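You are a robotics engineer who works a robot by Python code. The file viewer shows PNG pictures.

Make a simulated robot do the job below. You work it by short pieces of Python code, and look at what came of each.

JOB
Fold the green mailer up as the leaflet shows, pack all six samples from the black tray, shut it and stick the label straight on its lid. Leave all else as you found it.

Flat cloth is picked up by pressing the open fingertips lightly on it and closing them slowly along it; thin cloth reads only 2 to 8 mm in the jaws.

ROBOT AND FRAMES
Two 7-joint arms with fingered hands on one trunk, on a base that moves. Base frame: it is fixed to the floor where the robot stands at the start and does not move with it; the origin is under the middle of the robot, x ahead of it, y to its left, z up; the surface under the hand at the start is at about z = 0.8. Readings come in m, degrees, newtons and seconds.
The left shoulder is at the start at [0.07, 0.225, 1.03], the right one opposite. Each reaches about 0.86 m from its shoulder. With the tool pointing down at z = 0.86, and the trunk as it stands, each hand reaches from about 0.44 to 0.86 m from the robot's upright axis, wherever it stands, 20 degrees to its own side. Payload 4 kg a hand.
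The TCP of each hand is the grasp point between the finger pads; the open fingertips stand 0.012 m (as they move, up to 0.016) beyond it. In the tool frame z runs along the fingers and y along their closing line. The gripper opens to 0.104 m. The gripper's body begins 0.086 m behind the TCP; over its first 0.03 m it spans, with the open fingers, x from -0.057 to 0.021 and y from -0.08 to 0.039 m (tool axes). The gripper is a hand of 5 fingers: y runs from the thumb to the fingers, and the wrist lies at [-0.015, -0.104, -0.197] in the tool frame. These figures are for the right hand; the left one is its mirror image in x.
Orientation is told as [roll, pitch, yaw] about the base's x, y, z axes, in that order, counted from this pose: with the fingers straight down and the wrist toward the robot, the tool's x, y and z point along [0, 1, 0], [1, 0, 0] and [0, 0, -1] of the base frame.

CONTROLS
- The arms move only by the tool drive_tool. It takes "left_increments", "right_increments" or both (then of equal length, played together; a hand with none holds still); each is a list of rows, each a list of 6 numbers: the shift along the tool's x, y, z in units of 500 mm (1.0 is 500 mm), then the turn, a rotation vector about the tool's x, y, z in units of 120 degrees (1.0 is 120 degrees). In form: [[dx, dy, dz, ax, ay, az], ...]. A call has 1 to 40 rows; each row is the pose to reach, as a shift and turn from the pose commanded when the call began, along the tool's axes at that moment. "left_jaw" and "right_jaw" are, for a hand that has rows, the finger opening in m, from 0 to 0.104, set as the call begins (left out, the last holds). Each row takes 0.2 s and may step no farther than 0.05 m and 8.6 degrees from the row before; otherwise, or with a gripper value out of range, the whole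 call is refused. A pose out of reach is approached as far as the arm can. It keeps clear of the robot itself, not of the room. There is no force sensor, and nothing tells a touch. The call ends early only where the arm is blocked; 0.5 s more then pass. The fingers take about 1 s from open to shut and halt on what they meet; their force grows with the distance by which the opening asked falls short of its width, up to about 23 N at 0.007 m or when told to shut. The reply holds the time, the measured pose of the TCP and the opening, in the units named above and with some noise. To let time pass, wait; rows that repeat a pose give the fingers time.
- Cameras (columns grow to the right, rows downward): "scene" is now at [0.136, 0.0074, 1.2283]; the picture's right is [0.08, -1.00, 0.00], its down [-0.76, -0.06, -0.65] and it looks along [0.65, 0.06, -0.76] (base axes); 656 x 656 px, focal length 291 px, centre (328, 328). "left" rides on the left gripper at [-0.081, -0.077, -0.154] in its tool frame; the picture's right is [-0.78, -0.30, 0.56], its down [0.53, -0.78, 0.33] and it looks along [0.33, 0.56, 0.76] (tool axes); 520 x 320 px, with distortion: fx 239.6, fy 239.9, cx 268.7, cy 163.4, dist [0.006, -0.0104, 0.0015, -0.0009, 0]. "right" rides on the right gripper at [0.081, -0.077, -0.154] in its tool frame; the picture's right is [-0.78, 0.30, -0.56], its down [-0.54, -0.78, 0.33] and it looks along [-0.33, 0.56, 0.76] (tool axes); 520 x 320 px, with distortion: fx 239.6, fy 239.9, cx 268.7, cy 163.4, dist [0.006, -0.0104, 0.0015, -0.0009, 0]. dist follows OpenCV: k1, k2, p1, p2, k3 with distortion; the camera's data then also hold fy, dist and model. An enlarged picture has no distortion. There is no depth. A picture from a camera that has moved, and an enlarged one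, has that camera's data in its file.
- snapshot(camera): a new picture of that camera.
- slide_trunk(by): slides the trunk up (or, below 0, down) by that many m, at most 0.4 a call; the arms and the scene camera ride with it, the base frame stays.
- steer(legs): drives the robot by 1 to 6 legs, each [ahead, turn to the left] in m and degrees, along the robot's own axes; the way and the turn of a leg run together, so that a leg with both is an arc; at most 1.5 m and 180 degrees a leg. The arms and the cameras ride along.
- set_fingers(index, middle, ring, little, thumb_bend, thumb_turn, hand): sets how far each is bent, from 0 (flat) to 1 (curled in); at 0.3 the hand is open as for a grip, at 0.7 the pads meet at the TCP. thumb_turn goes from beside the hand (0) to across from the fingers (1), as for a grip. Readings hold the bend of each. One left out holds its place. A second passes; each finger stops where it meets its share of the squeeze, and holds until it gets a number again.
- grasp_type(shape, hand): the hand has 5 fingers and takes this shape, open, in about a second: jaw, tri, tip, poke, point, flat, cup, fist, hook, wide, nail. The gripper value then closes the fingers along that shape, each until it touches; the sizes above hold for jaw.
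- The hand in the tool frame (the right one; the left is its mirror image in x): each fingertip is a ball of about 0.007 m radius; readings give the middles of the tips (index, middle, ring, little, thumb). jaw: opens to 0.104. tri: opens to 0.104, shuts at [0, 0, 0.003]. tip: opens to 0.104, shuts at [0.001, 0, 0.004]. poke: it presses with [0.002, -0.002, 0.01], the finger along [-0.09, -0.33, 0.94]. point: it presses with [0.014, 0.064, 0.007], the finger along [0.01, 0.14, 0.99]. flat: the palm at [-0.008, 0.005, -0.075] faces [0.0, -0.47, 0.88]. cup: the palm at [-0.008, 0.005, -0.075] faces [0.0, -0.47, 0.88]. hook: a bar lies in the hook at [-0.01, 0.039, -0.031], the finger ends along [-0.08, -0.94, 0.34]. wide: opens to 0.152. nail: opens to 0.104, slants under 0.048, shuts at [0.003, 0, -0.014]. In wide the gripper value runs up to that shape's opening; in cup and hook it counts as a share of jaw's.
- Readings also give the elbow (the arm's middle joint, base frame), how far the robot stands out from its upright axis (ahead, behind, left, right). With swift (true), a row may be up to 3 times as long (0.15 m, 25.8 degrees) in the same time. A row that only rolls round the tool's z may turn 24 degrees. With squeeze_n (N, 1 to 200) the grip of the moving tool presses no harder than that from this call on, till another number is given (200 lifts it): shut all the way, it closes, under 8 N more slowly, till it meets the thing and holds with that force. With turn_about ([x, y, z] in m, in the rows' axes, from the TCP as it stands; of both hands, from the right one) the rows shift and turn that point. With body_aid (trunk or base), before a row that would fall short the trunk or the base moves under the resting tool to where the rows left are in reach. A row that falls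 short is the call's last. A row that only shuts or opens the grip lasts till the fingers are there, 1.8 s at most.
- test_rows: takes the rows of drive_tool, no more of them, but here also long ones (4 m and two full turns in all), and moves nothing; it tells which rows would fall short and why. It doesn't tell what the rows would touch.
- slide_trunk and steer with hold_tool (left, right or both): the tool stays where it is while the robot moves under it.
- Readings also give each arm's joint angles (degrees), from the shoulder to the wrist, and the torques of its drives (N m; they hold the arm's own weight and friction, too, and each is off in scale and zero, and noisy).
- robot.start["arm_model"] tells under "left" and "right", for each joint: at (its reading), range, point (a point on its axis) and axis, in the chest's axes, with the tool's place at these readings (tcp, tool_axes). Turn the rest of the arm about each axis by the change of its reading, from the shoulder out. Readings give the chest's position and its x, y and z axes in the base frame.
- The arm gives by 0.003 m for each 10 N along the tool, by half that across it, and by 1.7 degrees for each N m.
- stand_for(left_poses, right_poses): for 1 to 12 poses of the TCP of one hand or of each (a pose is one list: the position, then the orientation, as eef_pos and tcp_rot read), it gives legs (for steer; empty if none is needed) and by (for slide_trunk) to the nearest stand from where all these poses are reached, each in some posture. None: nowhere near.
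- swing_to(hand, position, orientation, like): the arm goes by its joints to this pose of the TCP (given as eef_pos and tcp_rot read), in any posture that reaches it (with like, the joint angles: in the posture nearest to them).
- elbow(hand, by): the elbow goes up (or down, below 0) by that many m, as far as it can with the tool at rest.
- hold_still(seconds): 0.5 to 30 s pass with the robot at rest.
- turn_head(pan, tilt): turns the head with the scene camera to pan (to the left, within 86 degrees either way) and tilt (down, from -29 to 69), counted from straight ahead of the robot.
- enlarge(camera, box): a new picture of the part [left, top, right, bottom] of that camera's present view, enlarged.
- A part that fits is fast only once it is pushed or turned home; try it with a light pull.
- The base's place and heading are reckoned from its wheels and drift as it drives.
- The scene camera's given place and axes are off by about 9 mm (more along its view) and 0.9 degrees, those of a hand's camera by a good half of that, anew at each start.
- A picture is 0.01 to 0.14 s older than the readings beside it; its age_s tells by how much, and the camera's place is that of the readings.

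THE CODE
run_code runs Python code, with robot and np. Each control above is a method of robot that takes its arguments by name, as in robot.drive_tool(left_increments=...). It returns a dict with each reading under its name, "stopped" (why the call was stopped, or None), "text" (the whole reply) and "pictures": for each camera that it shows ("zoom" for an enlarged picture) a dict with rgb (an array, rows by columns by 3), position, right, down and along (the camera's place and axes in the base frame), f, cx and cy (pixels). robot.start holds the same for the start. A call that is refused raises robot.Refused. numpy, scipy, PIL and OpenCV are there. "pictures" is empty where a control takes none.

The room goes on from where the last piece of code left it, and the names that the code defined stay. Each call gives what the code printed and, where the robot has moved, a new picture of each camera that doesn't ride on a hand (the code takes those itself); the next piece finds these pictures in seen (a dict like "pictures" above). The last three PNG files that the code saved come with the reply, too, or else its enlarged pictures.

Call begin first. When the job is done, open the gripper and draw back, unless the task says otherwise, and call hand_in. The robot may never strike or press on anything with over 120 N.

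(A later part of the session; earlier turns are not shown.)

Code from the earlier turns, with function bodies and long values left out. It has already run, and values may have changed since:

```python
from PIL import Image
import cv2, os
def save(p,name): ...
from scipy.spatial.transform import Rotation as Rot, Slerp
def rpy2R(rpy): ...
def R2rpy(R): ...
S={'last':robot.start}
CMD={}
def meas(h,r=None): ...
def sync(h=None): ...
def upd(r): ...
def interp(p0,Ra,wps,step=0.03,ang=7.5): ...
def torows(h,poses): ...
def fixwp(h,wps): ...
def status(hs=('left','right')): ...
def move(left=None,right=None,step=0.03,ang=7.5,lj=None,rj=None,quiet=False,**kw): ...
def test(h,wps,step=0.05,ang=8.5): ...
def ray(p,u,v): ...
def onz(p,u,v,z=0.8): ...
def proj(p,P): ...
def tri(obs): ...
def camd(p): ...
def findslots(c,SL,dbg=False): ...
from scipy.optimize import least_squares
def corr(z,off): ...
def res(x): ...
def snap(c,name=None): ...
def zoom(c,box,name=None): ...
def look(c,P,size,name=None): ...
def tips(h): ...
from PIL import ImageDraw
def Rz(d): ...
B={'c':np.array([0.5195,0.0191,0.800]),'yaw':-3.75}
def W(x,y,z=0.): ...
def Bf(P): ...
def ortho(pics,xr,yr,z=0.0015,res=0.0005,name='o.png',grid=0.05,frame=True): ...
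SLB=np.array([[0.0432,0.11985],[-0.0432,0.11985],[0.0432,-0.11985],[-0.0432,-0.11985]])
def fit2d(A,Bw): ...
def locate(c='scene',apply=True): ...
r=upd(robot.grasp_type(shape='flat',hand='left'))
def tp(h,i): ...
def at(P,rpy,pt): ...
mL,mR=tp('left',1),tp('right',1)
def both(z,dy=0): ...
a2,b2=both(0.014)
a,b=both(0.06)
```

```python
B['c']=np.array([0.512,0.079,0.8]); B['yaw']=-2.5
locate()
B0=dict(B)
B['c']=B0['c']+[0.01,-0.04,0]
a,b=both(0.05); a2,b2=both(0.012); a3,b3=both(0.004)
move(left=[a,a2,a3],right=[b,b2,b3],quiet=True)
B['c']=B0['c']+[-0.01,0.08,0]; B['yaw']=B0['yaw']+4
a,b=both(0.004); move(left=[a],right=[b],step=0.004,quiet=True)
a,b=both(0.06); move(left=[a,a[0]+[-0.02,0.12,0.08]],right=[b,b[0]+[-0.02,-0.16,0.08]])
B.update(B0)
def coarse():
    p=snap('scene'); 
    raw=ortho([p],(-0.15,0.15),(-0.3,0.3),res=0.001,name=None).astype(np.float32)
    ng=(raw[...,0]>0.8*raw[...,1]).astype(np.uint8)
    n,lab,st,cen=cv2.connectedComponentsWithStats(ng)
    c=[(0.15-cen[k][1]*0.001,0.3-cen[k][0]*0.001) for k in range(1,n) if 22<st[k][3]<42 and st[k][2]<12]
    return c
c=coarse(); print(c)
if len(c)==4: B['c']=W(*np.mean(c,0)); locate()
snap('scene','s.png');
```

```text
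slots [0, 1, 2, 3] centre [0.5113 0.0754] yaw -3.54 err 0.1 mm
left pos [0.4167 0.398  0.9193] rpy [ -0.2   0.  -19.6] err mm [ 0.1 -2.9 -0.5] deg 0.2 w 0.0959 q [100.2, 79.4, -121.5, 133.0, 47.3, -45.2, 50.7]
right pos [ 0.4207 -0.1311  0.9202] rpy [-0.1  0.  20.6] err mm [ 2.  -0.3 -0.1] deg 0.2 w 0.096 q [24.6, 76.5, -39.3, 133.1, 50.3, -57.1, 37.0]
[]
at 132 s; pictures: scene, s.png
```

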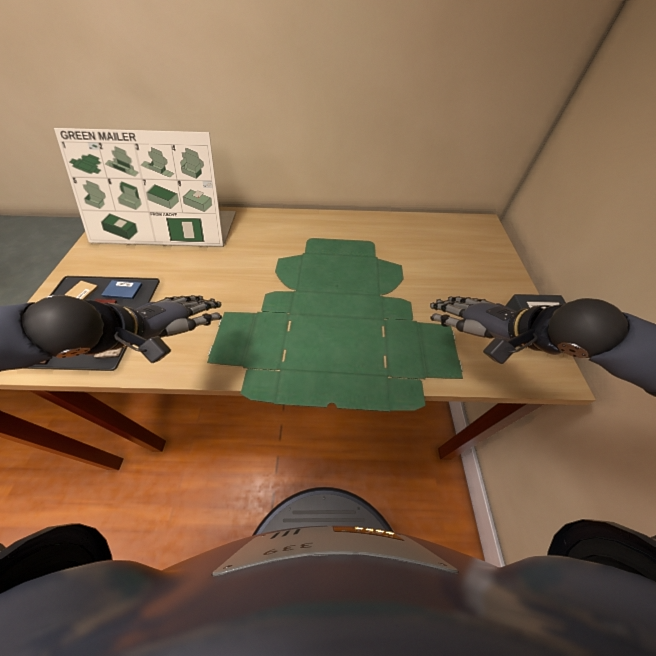

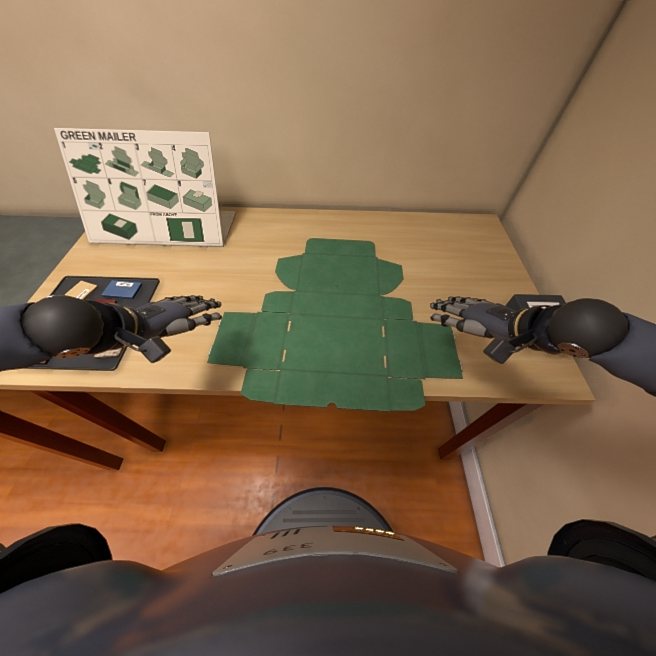

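```python
B['c']=np.array([0.50,0.113,0.8]); B['yaw']=-2.5
locate()
def handview(h,xplane=0.0,cam='scene',res=0.0004,yr=(-0.13,0.13),zr=(-0.16,0.03)):
    upd(robot.hold_still(seconds=0.5))
    p0,R=meas(h); p=look(cam,p0+R@[0,0,-0.06],0.3)
    ys=np.arange(yr[1],yr[0],-res); zs=np.arange(zr[0],zr[1],res)
    Z,Y=np.meshgrid(zs,ys,indexing='ij'); P=p0+np.c_[np.full(Z.size,xplane),Y.ravel(),Z.ravel()]@R.T
    uv=proj(p,P).reshape(Z.shape+(2,)).astype(np.float32)-0.5
    im=cv2.remap(p['rgb'],uv[...,0],uv[...,1],cv2.INTER_LINEAR)
    im=Image.fromarray((255*(im/255.)**0.6).astype(np.uint8)); d=ImageDraw.Draw(im,'RGBA')
    for g in np.arange(-0.16,0.13,0.02):
        v=(g-zr[0])/res; d.line([(0,v),(im.width,v)],fill=(255,255,255,60)); d.text((2,v),'%d'%round(g*1000),fill=(255,255,0))
        u=(yr[1]-g)/res; d.line([(u,0),(u,im.height)],fill=(255,255,255,60)); d.text((u+2,2),'%d'%round(g*1000),fill=(255,255,0))
    for t in S['last'][h+'_fingertips']:
        u=(yr[1]-t[1])/res; v=(t[2]-zr[0])/res; d.ellipse([u-2,v-2,u+2,v+2],fill=(255,0,0))
    return im
move(left=[([0.45,0.45,1.0],[0,0,-20])],quiet=True)
Rv=Rot.from_euler('y',35,degrees=True).as_matrix()@rpy2R([0,-20,90])
print(test('right',[([0.5,0.12,1.05],Rv)]))
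move(right=[([0.45,-0.05,1.0],[0,-10,50]),([0.5,0.12,1.05],Rv)])
ims=[]
ims.append(handview('right'))
upd(robot.grasp_type(shape='nail',hand='right')); ims.append(handview('right'))
move(right=[CMD['right']]*3,rj=0.04,quiet=True); ims.append(handview('right'))
upd(robot.set_fingers(index=0.0,hand='right')); ims.append(handview('right')); print(S['last']['right_bend'],S['last']['right_fingertips'])
def sheet(ims,name,n=2):
    w,h=ims[0].size; out=Image.new('RGB',(w*n,h*((len(ims)+n-1)//n)))
    for i,m in enumerate(ims): out.paste(m,((i%n)*w,(i//n)*h))
    out.save(name)
sheet(ims,'h.png')
```

```text
slots [0, 1, 2, 3] centre [0.5039 0.1109] yaw -3.45 err 0.1 mm
every row is in reach
right fingertips at the last pose, as now bent (base frame): [[0.521, 0.201, 1.103], [0.538, 0.212, 1.087], [0.558, 0.203, 1.078], [0.578, 0.177, 1.068], [0.503, 0.156, 1.126]]
right pos [0.5    0.1184 1.0496] rpy [ 36.7 -16.   78.3] err mm [ 0.  -1.6 -0.4] deg 0.3 w 0.096 q [60.9, 21.4, -44.7, 73.1, 112.6, -87.6, -26.1]
[0.24, 0.93, 0.95, 0.96, 0.42, 1.0] [[0.0094, 0.0707, -0.0137], [-0.0087, -0.0041, -0.047], [-0.0248, -0.0074, -0.056], [-0.0373, -0.008, -0.0617], [0.0015, -0.0283, -0.0147]]
at 145 s; pictures: scene, h.png
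```

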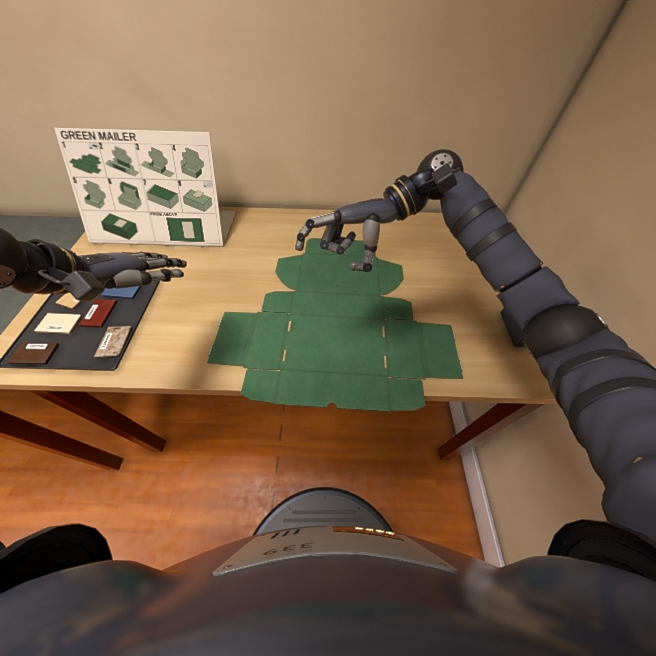

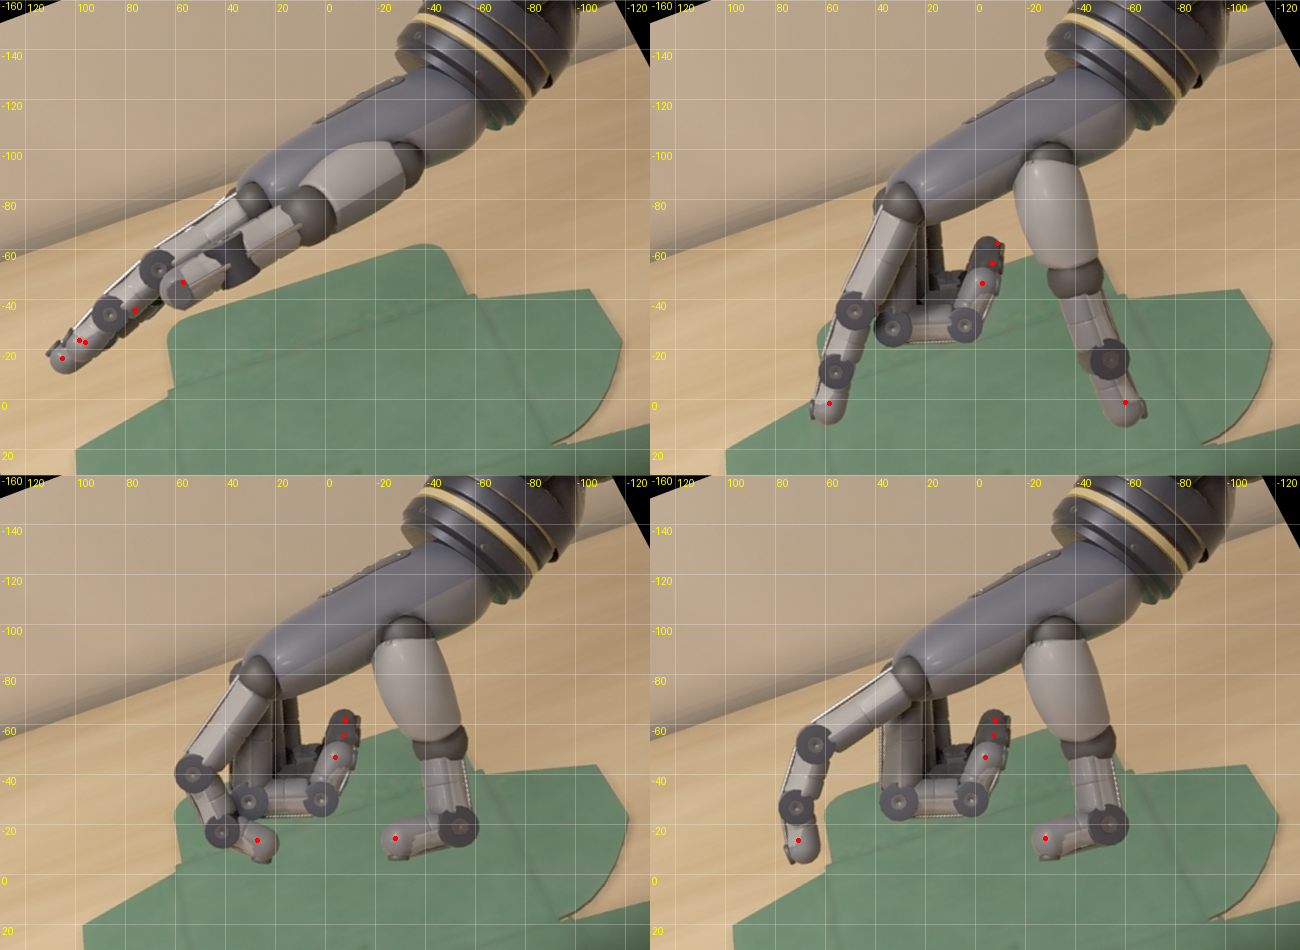

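```python
upd(robot.set_fingers(index=1.0,hand='right')); upd(robot.hold_still(seconds=1.0)); print(S['last']['right_bend'],S['last']['right_fingertips'])
tR=tp('right',4)
def BR(rpy): return Rz(B['yaw'])@rpy2R(rpy)
def arcF(th,r=0.072,off=0.008):
    t=np.radians(th); return (-0.081-r*np.cos(t)-off*np.sin(t), 0.001+r*np.sin(t)-off*np.cos(t))
RF=BR([0,-20,0])
pre=at(W(-0.185,-0.025,0.06),RF,tR)
print(test('right',[([0.45,-0.05,1.0],[0,-10,40]),pre,at(W(-0.185,-0.025,-0.014),RF,tR)]))
move(right=[([0.45,-0.05,1.0],[0,-10,40]),pre])
upd(robot.grasp_type(shape='jaw',hand='left'))
print(test('left',[(W(0.005,0.07,0.1),BR([0,0,-75])),W(0.005,0.07,0.01)]))
```

```text
[0.78, 0.93, 0.95, 0.96, 0.43, 1.0] [[0.0069, 0.0017, -0.017], [-0.0087, -0.0041, -0.047], [-0.0248, -0.0074, -0.056], [-0.0373, -0.008, -0.0617], [0.0015, -0.0283, -0.0147]]
right hand would fall short: row 10, 11, 12 (row 10: joint 4 at its end (1 is at the shoulder); short by 0.024 m and 5.0 degrees; another posture of the arm reaches the last pose; with body_aid the robot looks for a place from which the rows are in reach)
right fingertips at the last pose, as now bent (base frame): [[0.344, 0.099, 0.799], [0.328, 0.085, 0.825], [0.322, 0.069, 0.833], [0.318, 0.058, 0.838], [0.317, 0.096, 0.787]]
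right pos [0.4118 0.0047 0.9432] rpy [ -0.6 -13.8  23.3] err mm [ 62.6 -88.9  87.3] deg 27.3 w 0.0335 q [28.5, 53.4, -48.8, 143.8, 20.9, -73.4, 49.5]
every row is in reach
left fingertips at the last pose, as now bent (base frame): [[0.519, 0.124, 0.806], [0.536, 0.122, 0.805], [0.554, 0.123, 0.81], [0.568, 0.132, 0.83], [0.495, 0.232, 0.806]]
at 151 s; pictures: scene
```

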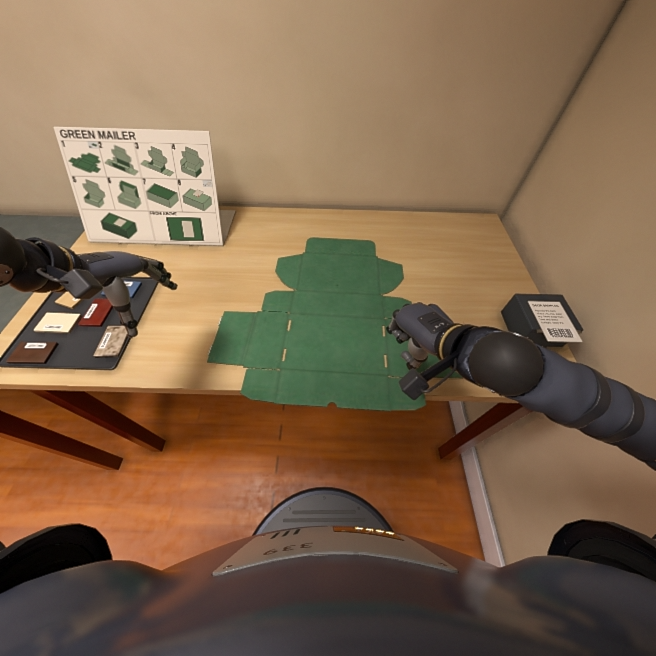

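```python
print(S['last']['text'][:600]); print([k for k in S['last'].keys() if k not in robot.start])
def move(left=None,right=None,step=0.03,ang=7.5,lj=None,rj=None,quiet=False,**kw):
    P={}
    for h,w in (('left',left),('right',right)):
        if w is not None: P[h]=interp(*CMD[h],fixwp(h,w),step,ang)
    n=max(len(v) for v in P.values())
    for h in P: P[h]+= [P[h][-1]]*(n-len(P[h]))
    for i in range(0,n,40):
        a=dict(kw)
        for h in P: a[h+'_increments']=torows(h,P[h][i:i+40])
        if lj is not None and 'left' in P and i==0: a['left_jaw']=lj
        if rj is not None and 'right' in P and i==0: a['right_jaw']=rj
        r=upd(robot.drive_tool(**a))
        for h in P: CMD[h]=P[h][i:i+40][-1]
        head=r['text'].split('time_s')[0].strip()
        if r['stopped'] or 'short' in r['text']:
            print('STOPPED:',r['stopped'],'|',[l for l in r['text'].split('\n') if 'short' in l]); status(list(P))
            for h in P: sync(h)
            raise RuntimeError('move stopped')
        if head: print('note:',head)
    if not quiet: status(list(P))
    return True
sync()
r=upd(robot.steer(legs=[[-0.09,0]])); sync(); print(r['robot x, y, heading'])
upd(robot.turn_head(pan=0,tilt=52))
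upd(robot.set_fingers(index=0.1,hand='right')); upd(robot.hold_still(seconds=1.0)); print(S['last']['right_bend'],S['last']['right_fingertips'])
locate()
RF=BR([0,-20,0]); pre=at(W(-0.185,-0.025,0.06),RF,tR)
print(test('right',[pre,at(W(-0.185,-0.025,-0.014),RF,tR)]))
```

```text
time_s: 151.4
left_eef_pos: [0.4494, 0.4513, 0.998]
left_tcp_rot: [-0.3, 0.0, -20.1]
left_gripper_width: 0.0993
left_shape: jaw
left_bend: [0.3, 0.28, 0.26, 0.28, 0.32, 0.89]
left_fingertips: [[-0.0064, 0.0569, 0.0032], [0.0108, 0.0624, 0.0035], [0.0275, 0.065, -0.001], [0.0446, 0.0591, -0.0206], [-0.0085, -0.0544, 0.0023]]
left_joint angles: [109.9, 84.8, -112.9, 125.6, 74.7, -52.0, 25.5]
left_joint torques: [9.47, -4.16, 5.22, 0.11, -0.29, 0.68, 0.05]
left_elbow: [0.1049, 0.6836, 1.2149]
right_eef_pos: [0.412, 0.0047, 0.9433]
right_tcp_rot: [-0.7, -14.0, 23.5]
right_gripper_width: 0.0335
rig
[]
[-0.0964, 0.1313, 0.5]
[0.7, 0.93, 0.95, 0.96, 0.43, 1.0] [[0.007, 0.0249, -0.0167], [-0.0087, -0.0041, -0.047], [-0.0245, -0.0067, -0.0549], [-0.0373, -0.008, -0.0617], [0.0015, -0.0283, -0.0147]]
slots [0, 1, 2] centre [0.5042 0.1111] yaw -3.47 err 0.1 mm
every row is in reach
right fingertips at the last pose, as now bent (base frame): [[0.367, 0.1, 0.806], [0.329, 0.087, 0.825], [0.323, 0.071, 0.832], [0.319, 0.059, 0.838], [0.318, 0.097, 0.787]]
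at 156 s; pictures: scene, 284_zoom.png, 285_zoom.png, 286_zoom.png
```

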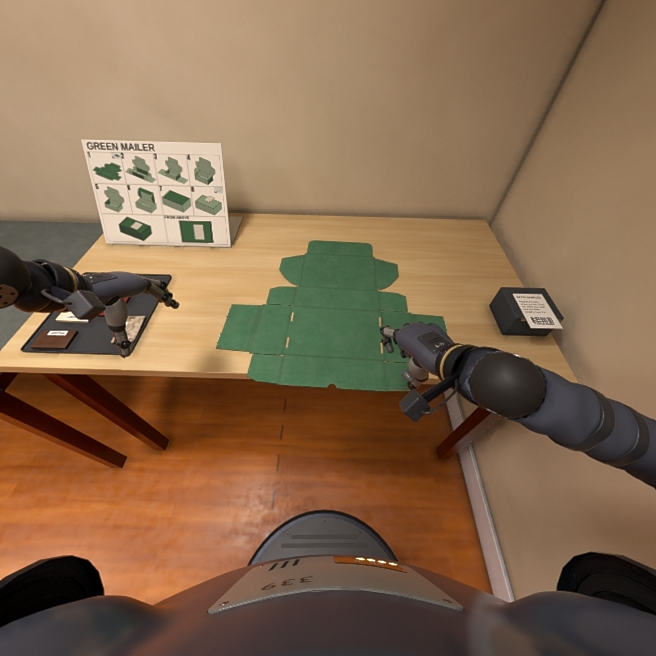

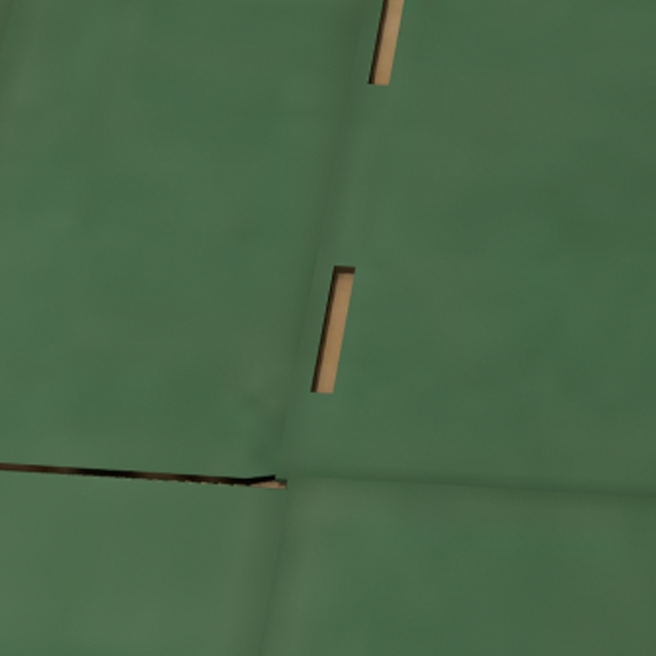

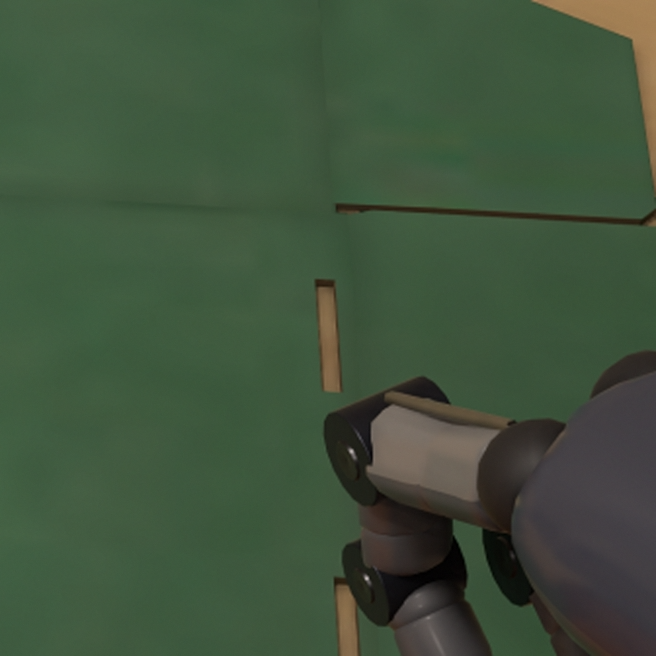

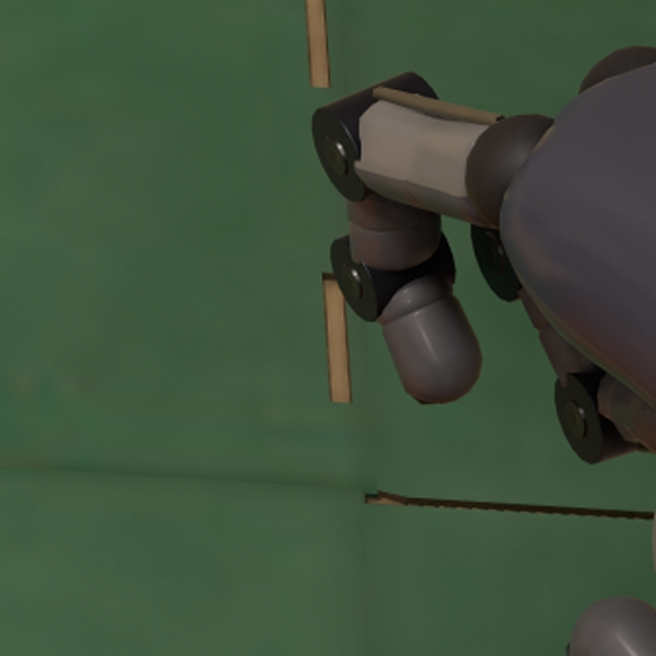

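```python
for i in range(3):
    r=upd(robot.set_fingers(index=0.0,hand='right')); print(r['time_s'],r['right_bend'],r['right_fingertips'][0])
move(right=[pre])
move(left=[(W(0.005,0.2,0.12),BR([0,0,-60])),(W(0.005,0.075,0.06),BR([0,0,-75])),W(0.005,0.075,0.018)],lj=0.08)
move(left=[W(0.005,0.075,0.009)],step=0.004); print(tips('left'))
move(right=[at(W(-0.185,-0.025,-0.012),RF,tR)],step=0.015)
move(right=[at(W(-0.153,-0.025,-0.012),RF,tR)],step=0.01)
print(Bf(tips('right')[4]))
look('scene',W(-0.1,0,0.03),0.35,'a.png'); snap('right','r.png'); snap('left','l.png');
```

```text
157.7 [0.4, 0.93, 0.95, 0.96, 0.42, 1.0] [0.0081, 0.0514, -0.0078]
159.0 [0.16, 0.93, 0.95, 0.96, 0.42, 1.0] [0.0096, 0.0799, -0.0155]
160.3 [0.02, 0.93, 0.95, 0.96, 0.43, 1.0] [0.0102, 0.0947, -0.0243]
right pos [0.349  0.0935 0.856 ] rpy [  0.2 -19.8  -3.7] err mm [-0.5 -0.4  0.1] deg 0.3 w 0.1105 q [20.5, 21.4, -64.3, 123.0, -25.5, -91.4, 66.9]
left pos [0.5108 0.185  0.8192] rpy [  0.2   0.3 -78.5] err mm [-2.9 -0.6  1.2] deg 0.4 w 0.0792 q [75.8, 22.0, -100.4, 61.4, 117.1, -43.9, -55.6]
left pos [0.514  0.1847 0.8141] rpy [  0.2  -0.4 -78.6] err mm [ 0.3 -0.9  5.1] deg 0.5 w 0.0781 q [74.7, 21.8, -99.6, 60.5, 117.4, -43.8, -57.1]
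[[0.5169 0.1372 0.8099]
 [0.5333 0.1408 0.811 ]
 [0.5503 0.1423 0.8146]
 [0.5659 0.1461 0.8297]
 [0.5047 0.2315 0.8105]]
right pos [0.3493 0.0946 0.786 ] rpy [  0.2 -20.   -3.5] err mm [-0.2  0.7  2.1] deg 0.2 w 0.1105 q [16.8, 22.4, -67.0, 112.9, -30.3, -81.3, 74.7]
right pos [0.3811 0.0932 0.7843] rpy [  0.2 -19.8  -3.5] err mm [-0.3  1.2  0.4] deg 0.3 w 0.1105 q [19.6, 21.3, -64.5, 108.9, -26.9, -78.4, 73.3]
[-0.1534 -0.0238 -0.0115]
at 169 s; pictures: scene, a.png, r.png, l.png
```

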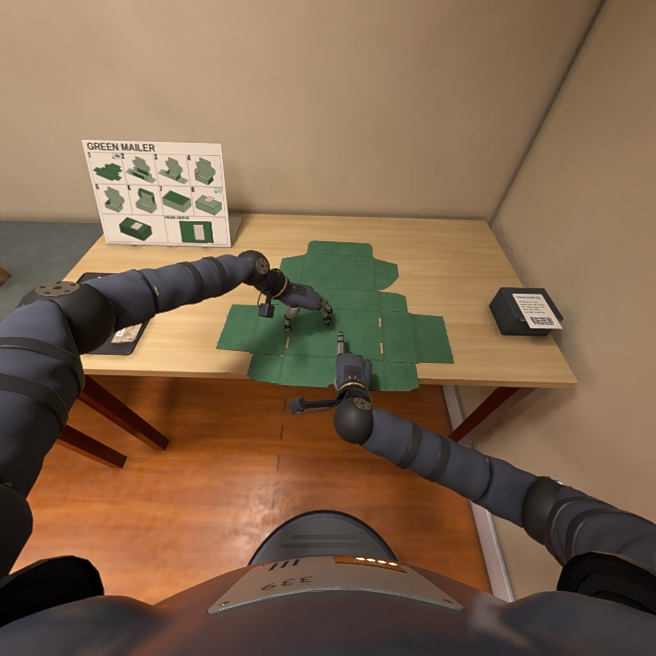

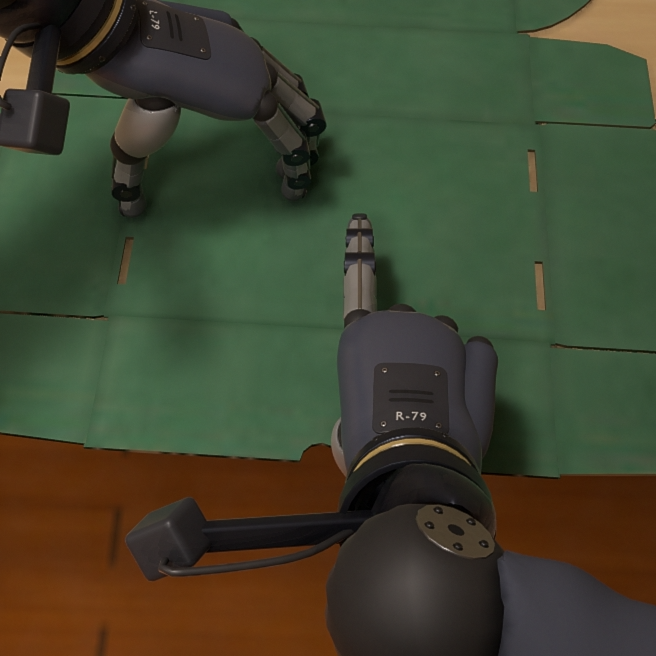

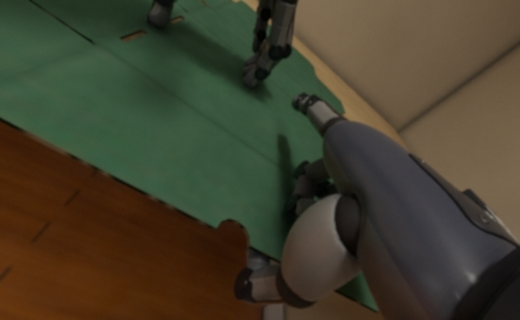

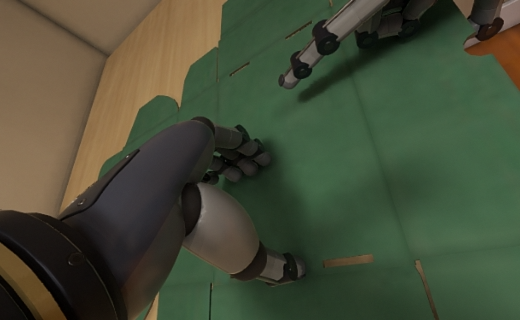

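```python
def pF(th,r=0.070,off=0.008,y=-0.025):
    x,z=arcF(th,r,off); return at(W(x,y,z),RF,tR)
move(right=[pF(t) for t in range(0,46,5)])
look('scene',W(-0.05,0,0.03),0.45,'a.png')
move(right=[pF(t) for t in range(50,91,5)])
print(Bf(tips('right')[4]))
look('scene',W(-0.05,0,0.03),0.45,'b.png')
move(right=[pF(t) for t in range(85,29,-5)]+[at(W(-0.19,-0.025,0.03),RF,tR)])
upd(robot.hold_still(seconds=1))
PS=look('scene',W(-0.05,0,0.03),0.45,'c.png')
```

```text
right pos [0.3956 0.0907 0.8408] rpy [  0.2 -20.1  -3.5] err mm [-2.7 -0.2  0.1] deg 0.2 w 0.1123 q [23.7, 21.0, -61.5, 114.8, -21.4, -84.2, 67.3]
right pos [0.4442 0.0873 0.867 ] rpy [  0.1 -20.   -3.5] err mm [-1.1 -0.8  0.1] deg 0.1 w 0.1122 q [30.0, 19.5, -57.8, 110.6, -14.7, -83.2, 63.7]
[-0.0913 -0.0261  0.0691]
right pos [0.3451 0.0937 0.8277] rpy [  0.3 -20.   -3.7] err mm [ 0.6 -0.5  1.8] deg 0.3 w 0.111 q [18.8, 22.4, -66.2, 120.0, -27.6, -87.8, 70.3]
at 178 s; pictures: scene, a.png, b.png, c.png
```

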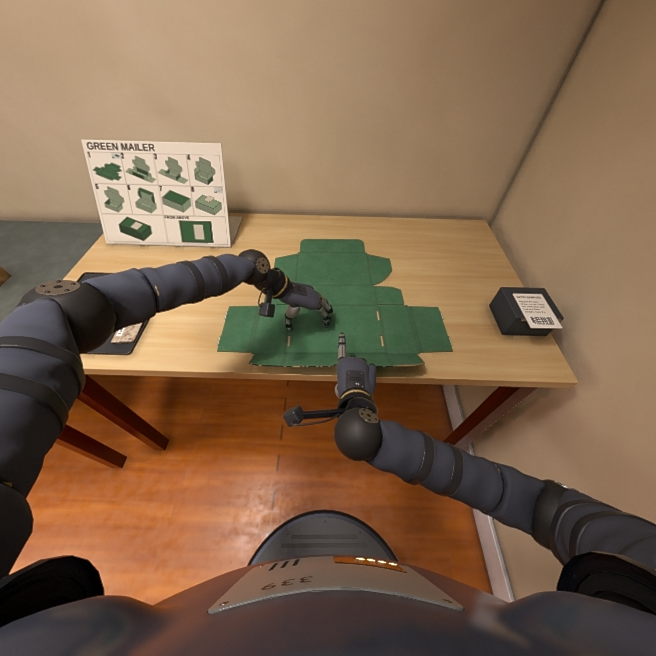

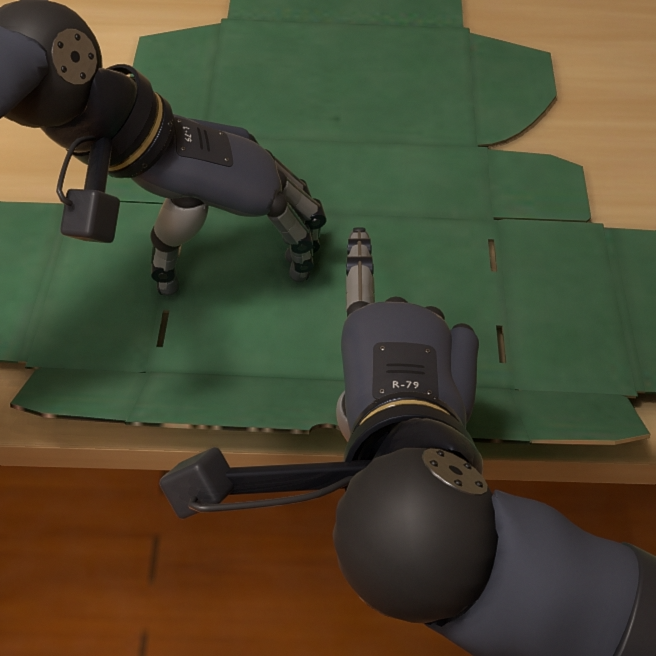

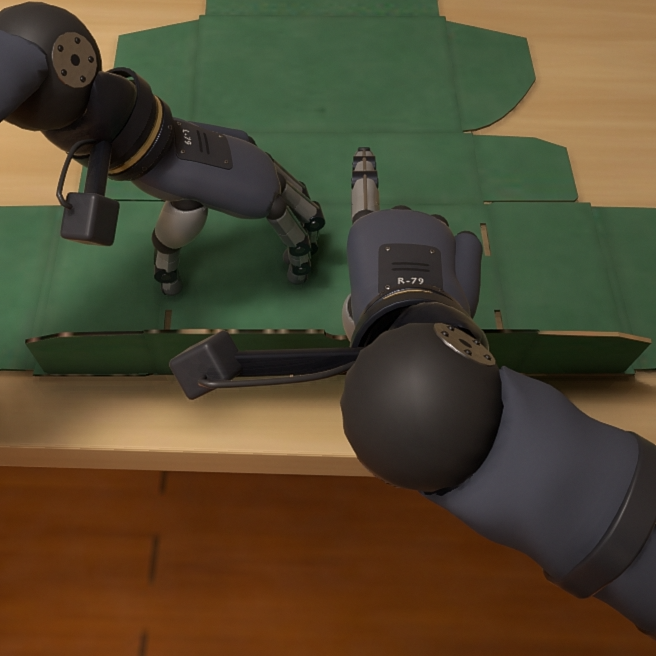

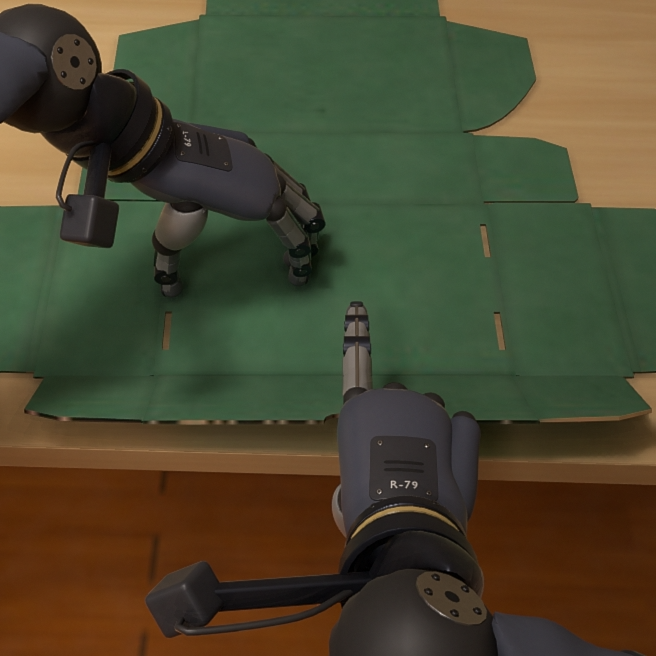

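```python
B['yaw']=-0.5;B['c']=np.array([0.508,0.11,0.8]); locate()
ANG=dict(F=45,K=0,FL=0,FR=0,KL=0,KR=0,OL=0,OR=0,SL=0,SR=0,IL=0,IR=0,lid=0,T=0,WL=0,WR=0)
def mir(pl): return [(x,-y) for x,y in pl]
ear=[(0.084,0.123),(0.084,0.197),(0.087,0.200),(0.146,0.200),(0.158,0.175),(0.161,0.123)]
earF=[(-x,y) for x,y in ear]
wing=[(0.166,0.1155),(0.172,0.139),(0.185,0.155),(0.205,0.171),(0.232,0.188),(0.289,0.188),(0.3155,0.1155)]
outer=[(-0.0828,0.126),(-0.0828,0.209),(0.0828,0.209),(0.0828,0.126)]
spine=[(-0.0785,0.209),(-0.0785,0.215),(0.0785,0.215),(0.0785,0.209)]
inner=[(-0.0785,0.215),(-0.076,0.295),(-0.058,0.295),(-0.057,0.298),(-0.028,0.298),(-0.027,0.295),(0.027,0.295),(0.028,0.298),(0.057,0.298),(0.058,0.295),(0.076,0.295),(0.0785,0.215)]
# name: parent, hinge point, axis (positive folds up), polygon
PAN={'floor':(None,None,None,[(-0.081,-0.126),(-0.081,0.126),(0.081,0.126),(0.081,-0.126)]),
 'F':('floor',(-0.081,0),(0,1,0),[(-0.081,-0.123),(-0.1635,-0.123),(-0.1635,0.123),(-0.081,0.123)]),
 'K':('floor',(0.081,0),(0,-1,0),[(0.081,-0.123),(0.163,-0.123),(0.163,0.123),(0.081,0.123)]),
 'FL':('F',(0,0.1225),(1,0,0),earF),'FR':('F',(0,-0.1225),(-1,0,0),mir(earF)),
 'KL':('K',(0,0.1225),(1,0,0),ear),'KR':('K',(0,-0.1225),(-1,0,0),mir(ear)),
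 'OL':('floor',(0,0.126),(1,0,0),outer),'OR':('floor',(0,-0.126),(-1,0,0),mir(outer)),
 'SL':('OL',(0,0.209),(1,0,0),spine),'SR':('OR',(0,-0.209),(-1,0,0),mir(spine)),
 'IL':('SL',(0,0.215),(1,0,0),inner),'IR':('SR',(0,-0.215),(-1,0,0),mir(inner)),
 'lid':('K',(0.163,0),(0,-1,0),[(0.163,-0.1155),(0.3225,-0.1155),(0.3225,0.1155),(0.163,0.1155)]),
 'T':('lid',(0.3215,0),(0,-1,0),[(0.3215,-0.110),(0.378,-0.110),(0.392,-0.104),(0.398,-0.09),(0.398,0.09),(0.392,0.104),(0.378,0.110),(0.3215,0.110)]),
 'WL':('lid',(0,0.1145),(1,0,0),wing),'WR':('lid',(0,-0.1145),(-1,0,0),mir(wing))}
def Tp(n,A=None):
    A=A or ANG; par,hp,ax,_=PAN[n]
    if par is None: return np.eye(3),np.array([0,0,0.001])
    Rp,tp_=Tp(par,A); R=Rot.from_rotvec(np.radians(A[n])*np.array(ax,float)).as_matrix(); h=np.array([hp[0],hp[1],0])
    return Rp@R, Rp@(h-R@h)+tp_
def pb(n,x,y,z=0.,A=None):
    R,t=Tp(n,A); return R@np.array([x,y,z])+t
def pw(n,x,y,z=0.,A=None): return W(*pb(n,x,y,z,A))
def overlay(p,name='ov.png',names=None,A=None,gamma=0.75):
    im=Image.fromarray((255*(p['rgb']/255.)**gamma).astype(np.uint8)); d=ImageDraw.Draw(im,'RGBA')
    for n in names or PAN:
        P=np.array([pw(n,x,y,0,A) for x,y in PAN[n][3]])
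        if ((P-p['position'])@p['along']).min()<0.02: continue
        uv=[tuple(q) for q in proj(p,P)]; d.line(uv+uv[:1],fill=(255,60,200,150),width=1)
    if name: im.save(name)
    return im
def fitang(obs,free,pose=False,apply=True):
    # obs: (pic, panel, (x,y), (u,v))
    B0=dict(B)
    def f(x):
        A=dict(ANG); A.update(zip(free,x))
        if pose: B['c']=B0['c']+[x[-3]/1000,x[-2]/1000,0]; B['yaw']=B0['yaw']+x[-1]
        return np.concatenate([(proj(p,pw(n,*xy,0,A))[0]-uv)/p['f']*np.dot(pw(n,*xy,0,A)-p['position'],p['along'])*1000 for p,n,xy,uv in obs])
    s=least_squares(f,[ANG[k] for k in free]+([0,0,0] if pose else [])); e=f(s.x)
    print(dict(zip(free,np.round(s.x,1))),'res mm',np.round(e,1), (B['c'],round(B['yaw'],2)) if pose else '')
    if apply: ANG.update(zip(free,s.x))
    else: B.update(B0)
fitang([(PS,'F',(-0.146,0.2),(24,409)),(PS,'F',(-0.146,-0.2),(651,409))],['F'])
overlay(PS);
```

```text
slots [1, 2, 3] centre [0.5174 0.1107] yaw 0.72 err 0.1 mm
{'F': np.float64(36.7)} res mm [ 0.3  0.2  0.6 -0.1]
at 178 s; pictures: ov.png
```

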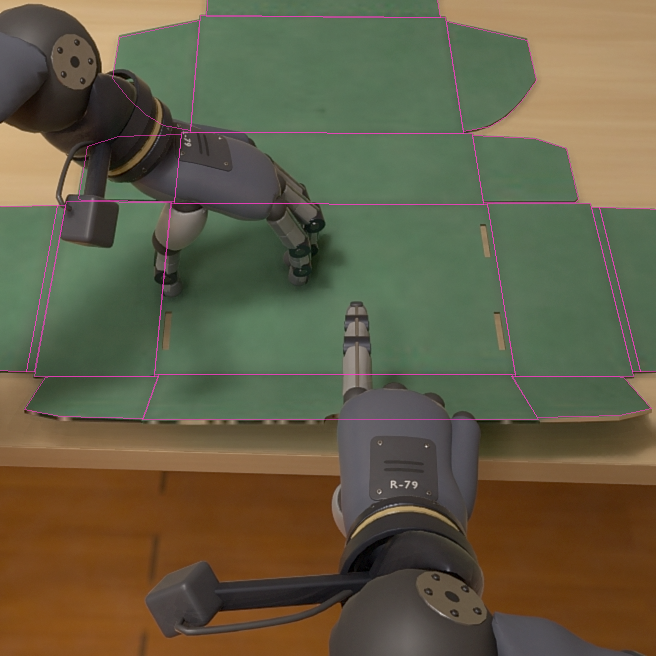

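```python
fitang([(PS,'F',(-0.146,0.2),(26,340)),(PS,'F',(-0.146,-0.2),(651,338))],['F'],apply=False)
move(left=[CMD['left'][0]+[0,0,0.02]],quiet=True)
move(left=[(W(0.005,0.065,0.03),BR([0,0,-80])),W(0.005,0.065,0.015),W(0.005,0.065,0.006)],step=0.01); print(tips('left')[:,2],S['last']['left_joint torques'])
RF=BR([0,-20,0])
move(right=[at(W(-0.185,-0.025,0.035),RF,tR)]+[pF(t) for t in range(35,111,5)])
print(Bf(tips('right')[4]),S['last']['right_joint torques'])
P1=look('scene',W(-0.05,0,0.03),0.45,'b.png')
move(right=[pF(t) for t in range(105,69,-5)]+[at(W(-0.16,-0.025,0.07),RF,tR),at(W(-0.2,-0.025,0.09),RF,tR)])
upd(robot.hold_still(seconds=1))
locate()
PS=look('scene',W(-0.05,0,0.03),0.45,'c.png')
```

```text
{'F': np.float64(76.8)} res mm [ 0.2 -0.7 -0.8  0.8] 
left pos [0.5213 0.1737 0.8128] rpy [  0.4  -0.3 -79. ] err mm [-0.2 -2.1  6.8] deg 0.6 w 0.0804 q [74.4, 19.0, -99.1, 56.3, 118.4, -44.9, -58.7]
[0.8089 0.8092 0.8133 0.8264 0.8097] [15.55, -0.3, 2.0, 0.11, -0.12, -0.05, 0.04]
right pos [0.4831 0.0851 0.8672] rpy [  0.1 -20.    0.8] err mm [-1.6  1.3  1.8] deg 0.1 w 0.1119 q [34.7, 21.0, -57.2, 104.5, -8.0, -75.0, 61.3]
[-0.0671 -0.0245  0.071 ] [14.23, -0.21, 5.39, 4.37, -1.33, 0.89, 0.02]
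right pos [0.3491 0.0826 0.8864] rpy [  0.1 -20.    0.7] err mm [-0.2  0.5  0.5] deg 0.1 w 0.1106 q [24.0, 25.2, -63.2, 129.0, -18.9, -92.0, 63.6]
slots seen 1
at 189 s; pictures: scene, b.png, c.png
```

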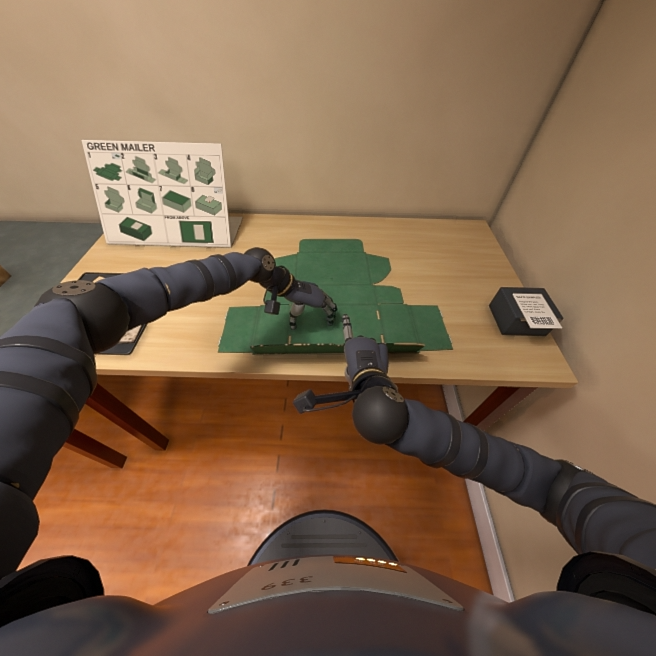

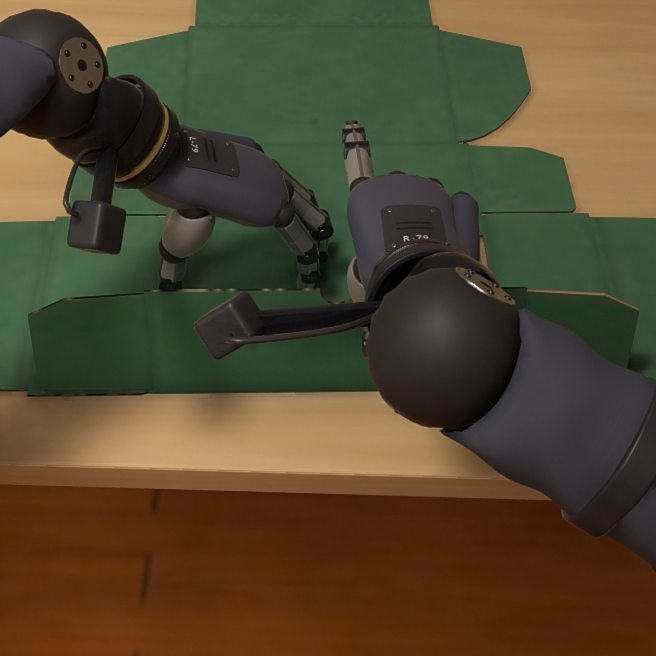

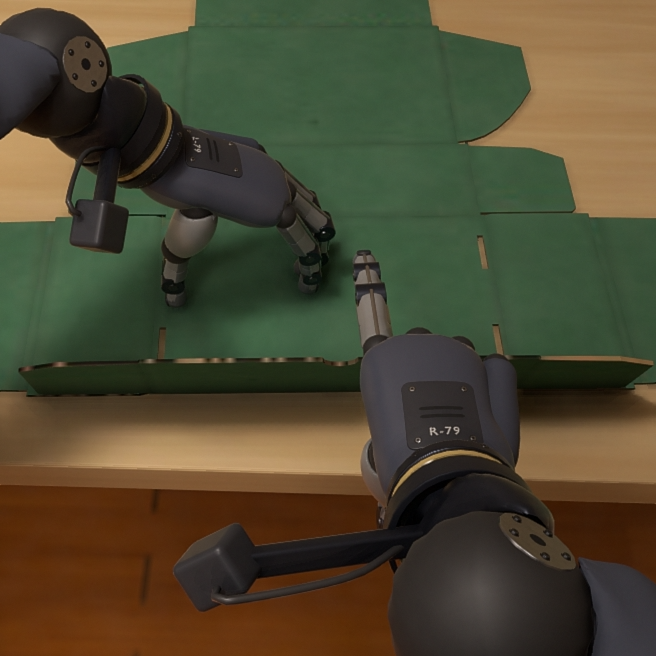

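```python
fitang([(P1,'F',(-0.146,0.2),(28,314)),(P1,'F',(-0.146,-0.2),(638,309)),(P1,'K',(0.146,-0.2),(566,157))],['F'],apply=False)
fitang([(PS,'F',(-0.146,0.2),(19,368)),(PS,'F',(-0.146,-0.2),(653,364))],['F'])
upd(robot.hold_still(seconds=10))
PS=look('scene',W(-0.05,0,0.03),0.45);overlay(PS);
```

```text
{'F': np.float64(109.4)} res mm [-1.6 -1.9 -1.   1.9 -1.2  3.9] 
{'F': np.float64(70.6)} res mm [-2.6 -1.4 -1.5  1.3]
at 199 s; pictures: scene, ov.png
```

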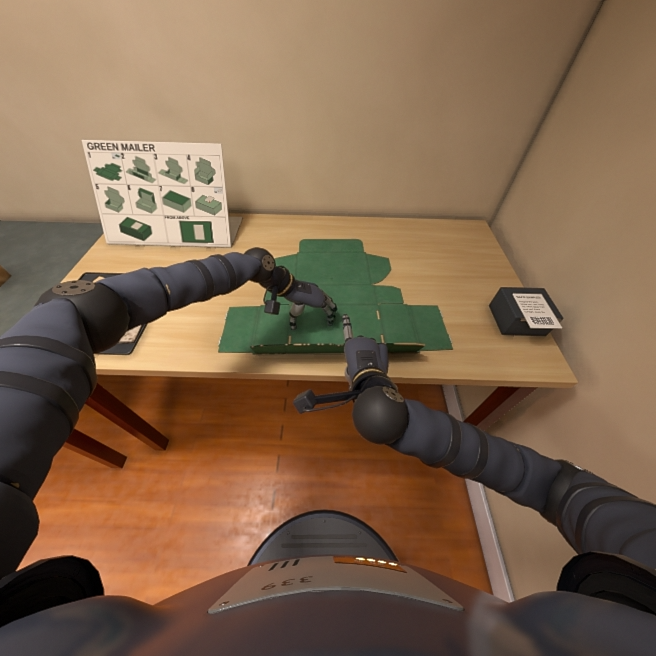

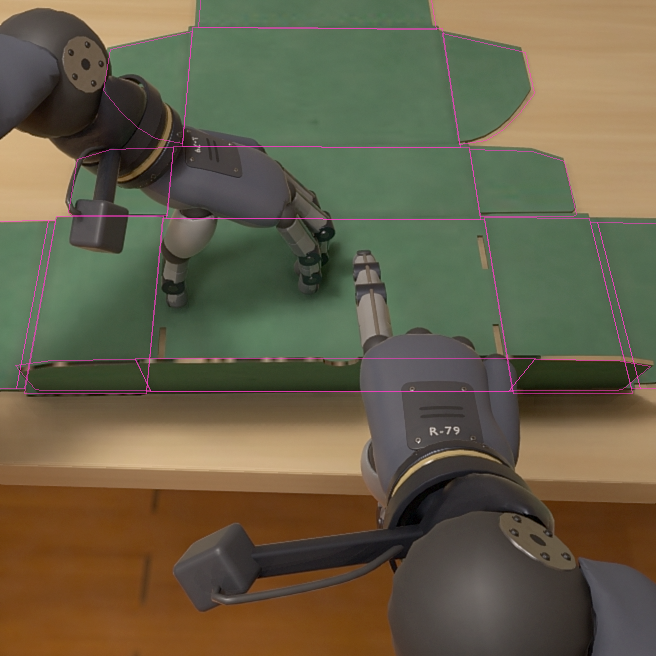

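```python
fitang([(PS,'F',(-0.146,0.2),(19,368)),(PS,'F',(-0.146,-0.2),(653,364)),(PS,'K',(0.146,-0.2),(566,157)),(PS,'WR',(0.289,-0.188),(523,47)),(PS,'lid',(0.3225,0.1155),(189,27)),(PS,'OR',(0.0828,-0.209),(590,214))],['F'],pose=True)
RF=BR([0,-20,0])
move(right=[at(W(-0.16,-0.032,0.068),RF,tR)]+[pF(t,y=-0.032) for t in range(67,128,5)]+[pF(127,y=-0.032)])
print(Bf(tips('right')[4]))
P1=look('scene',W(-0.05,0,0.03),0.5,'b.png')
move(right=[pF(t,y=-0.032) for t in range(122,80,-5)]+[at(W(-0.16,-0.032,0.08),RF,tR),at(W(-0.16,-0.15,0.16),RF,tR),([0.45,-0.2,1.0],[0,-10,30])])
upd(robot.hold_still(seconds=0.5))
PS=look('scene',W(-0.05,0,0.03),0.5,'c.png')
```

```text
{'F': np.float64(68.5)} res mm [ 0.5  0.5  0.7 -0.6 -2.   0.6 -0.3  1.6  1.7 -0.8 -0.7 -0.5] (array([0.5201, 0.1089, 0.8   ]), np.float64(1.38))
right pos [0.5055 0.0755 0.8584] rpy [  0.  -20.1   1.2] err mm [-1.8  0.4  0.8] deg 0.2 w 0.1118 q [35.8, 21.3, -56.4, 99.8, -6.5, -70.2, 60.4]
[-0.0482 -0.0319  0.0631]
right pos [ 0.4507 -0.1984  1.0007] rpy [  0.2 -10.   29.8] err mm [0.7 1.6 0.7] deg 0.3 w 0.1109 q [39.3, 72.9, -35.4, 107.5, 81.2, -51.9, -2.8]
at 208 s; pictures: scene, b.png, c.png
```

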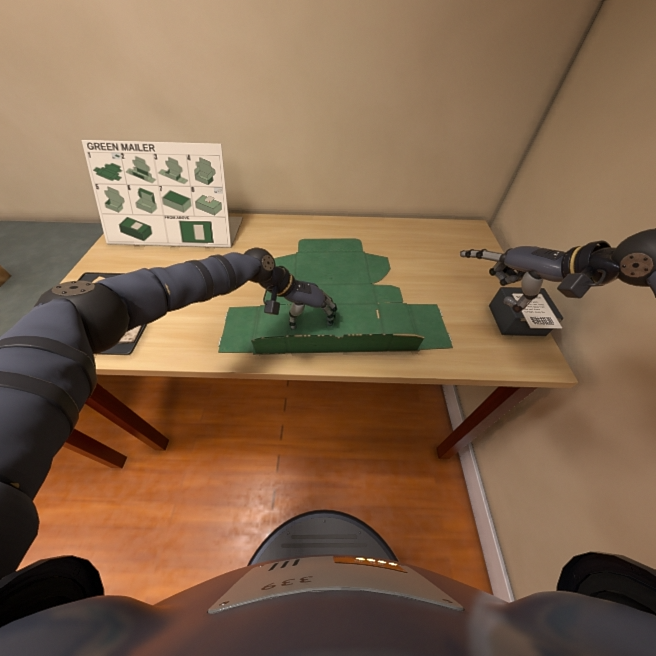

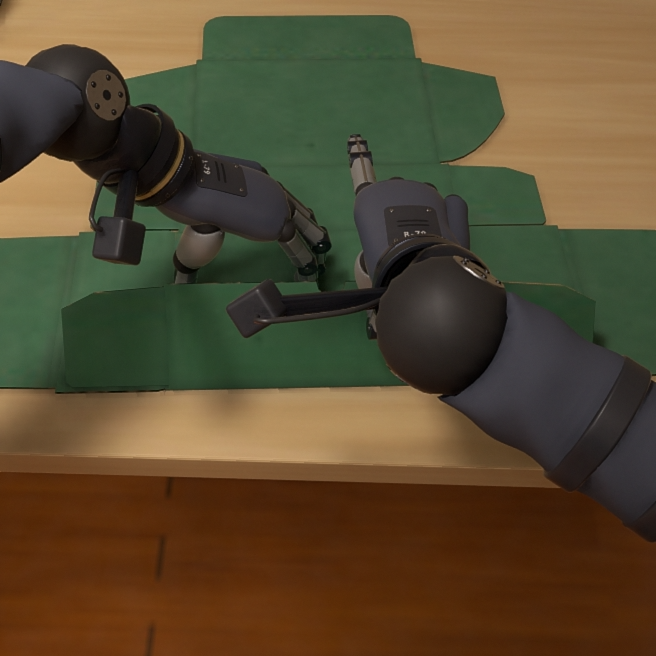

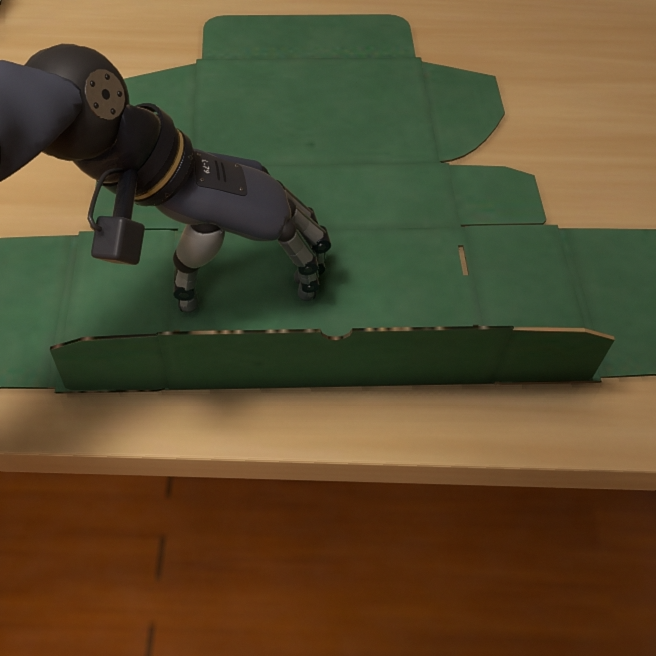

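```python
fitang([(PS,'F',(-0.146,0.2),(50,347)),(PS,'F',(-0.146,-0.2),(613,337)),(PS,'F',(-0.1635,-0.123),(513,326)),(PS,'K',(0.146,-0.2),(535,176)),(PS,'WR',(0.289,-0.188),(496,75)),(PS,'lid',(0.3225,0.1155),(197,59)),(PS,'OR',(0.0828,-0.209),(557,226)),(PS,'OL',(0.0828,0.209),(79,232))],['F'],pose=True)
tR=tp('right',4); print(tR)
RN=BR([0,0,90])
RN=RN@Rot.from_euler('x',0,degrees=True).as_matrix()
print(test('right',[at(W(0.115,-0.225,0.08),RN,tR),at(W(0.115,-0.225,0.01),RN,tR)]))
```

```text
{'F': np.float64(83.3)} res mm [-0.1 -0.2  0.8 -0.1 -0.4  0.1 -1.1 -0.8 -0.2  2.6  0.2  0.4  0.4 -1.   0.4 -0.6] (array([0.5215, 0.1095, 0.8   ]), np.float64(2.03))
[ 0.0007 -0.0285 -0.015 ]
right hand would fall short: row 7, 8, 9, 10 (row 7: the arm is stretched; short by 0.026 m and 6.0 degrees; no clear posture reaches the last pose from here; it does with the base 0.2 m ahead and 0.0 to the left; with body_aid the robot looks for a place from which the rows are in reach)
right fingertips at the last pose, as now bent (base frame): [[0.629, 0.014, 0.82], [0.653, -0.085, 0.842], [0.67, -0.088, 0.85], [0.682, -0.089, 0.857], [0.644, -0.11, 0.81]]
at 208 s; pictures: scene
```

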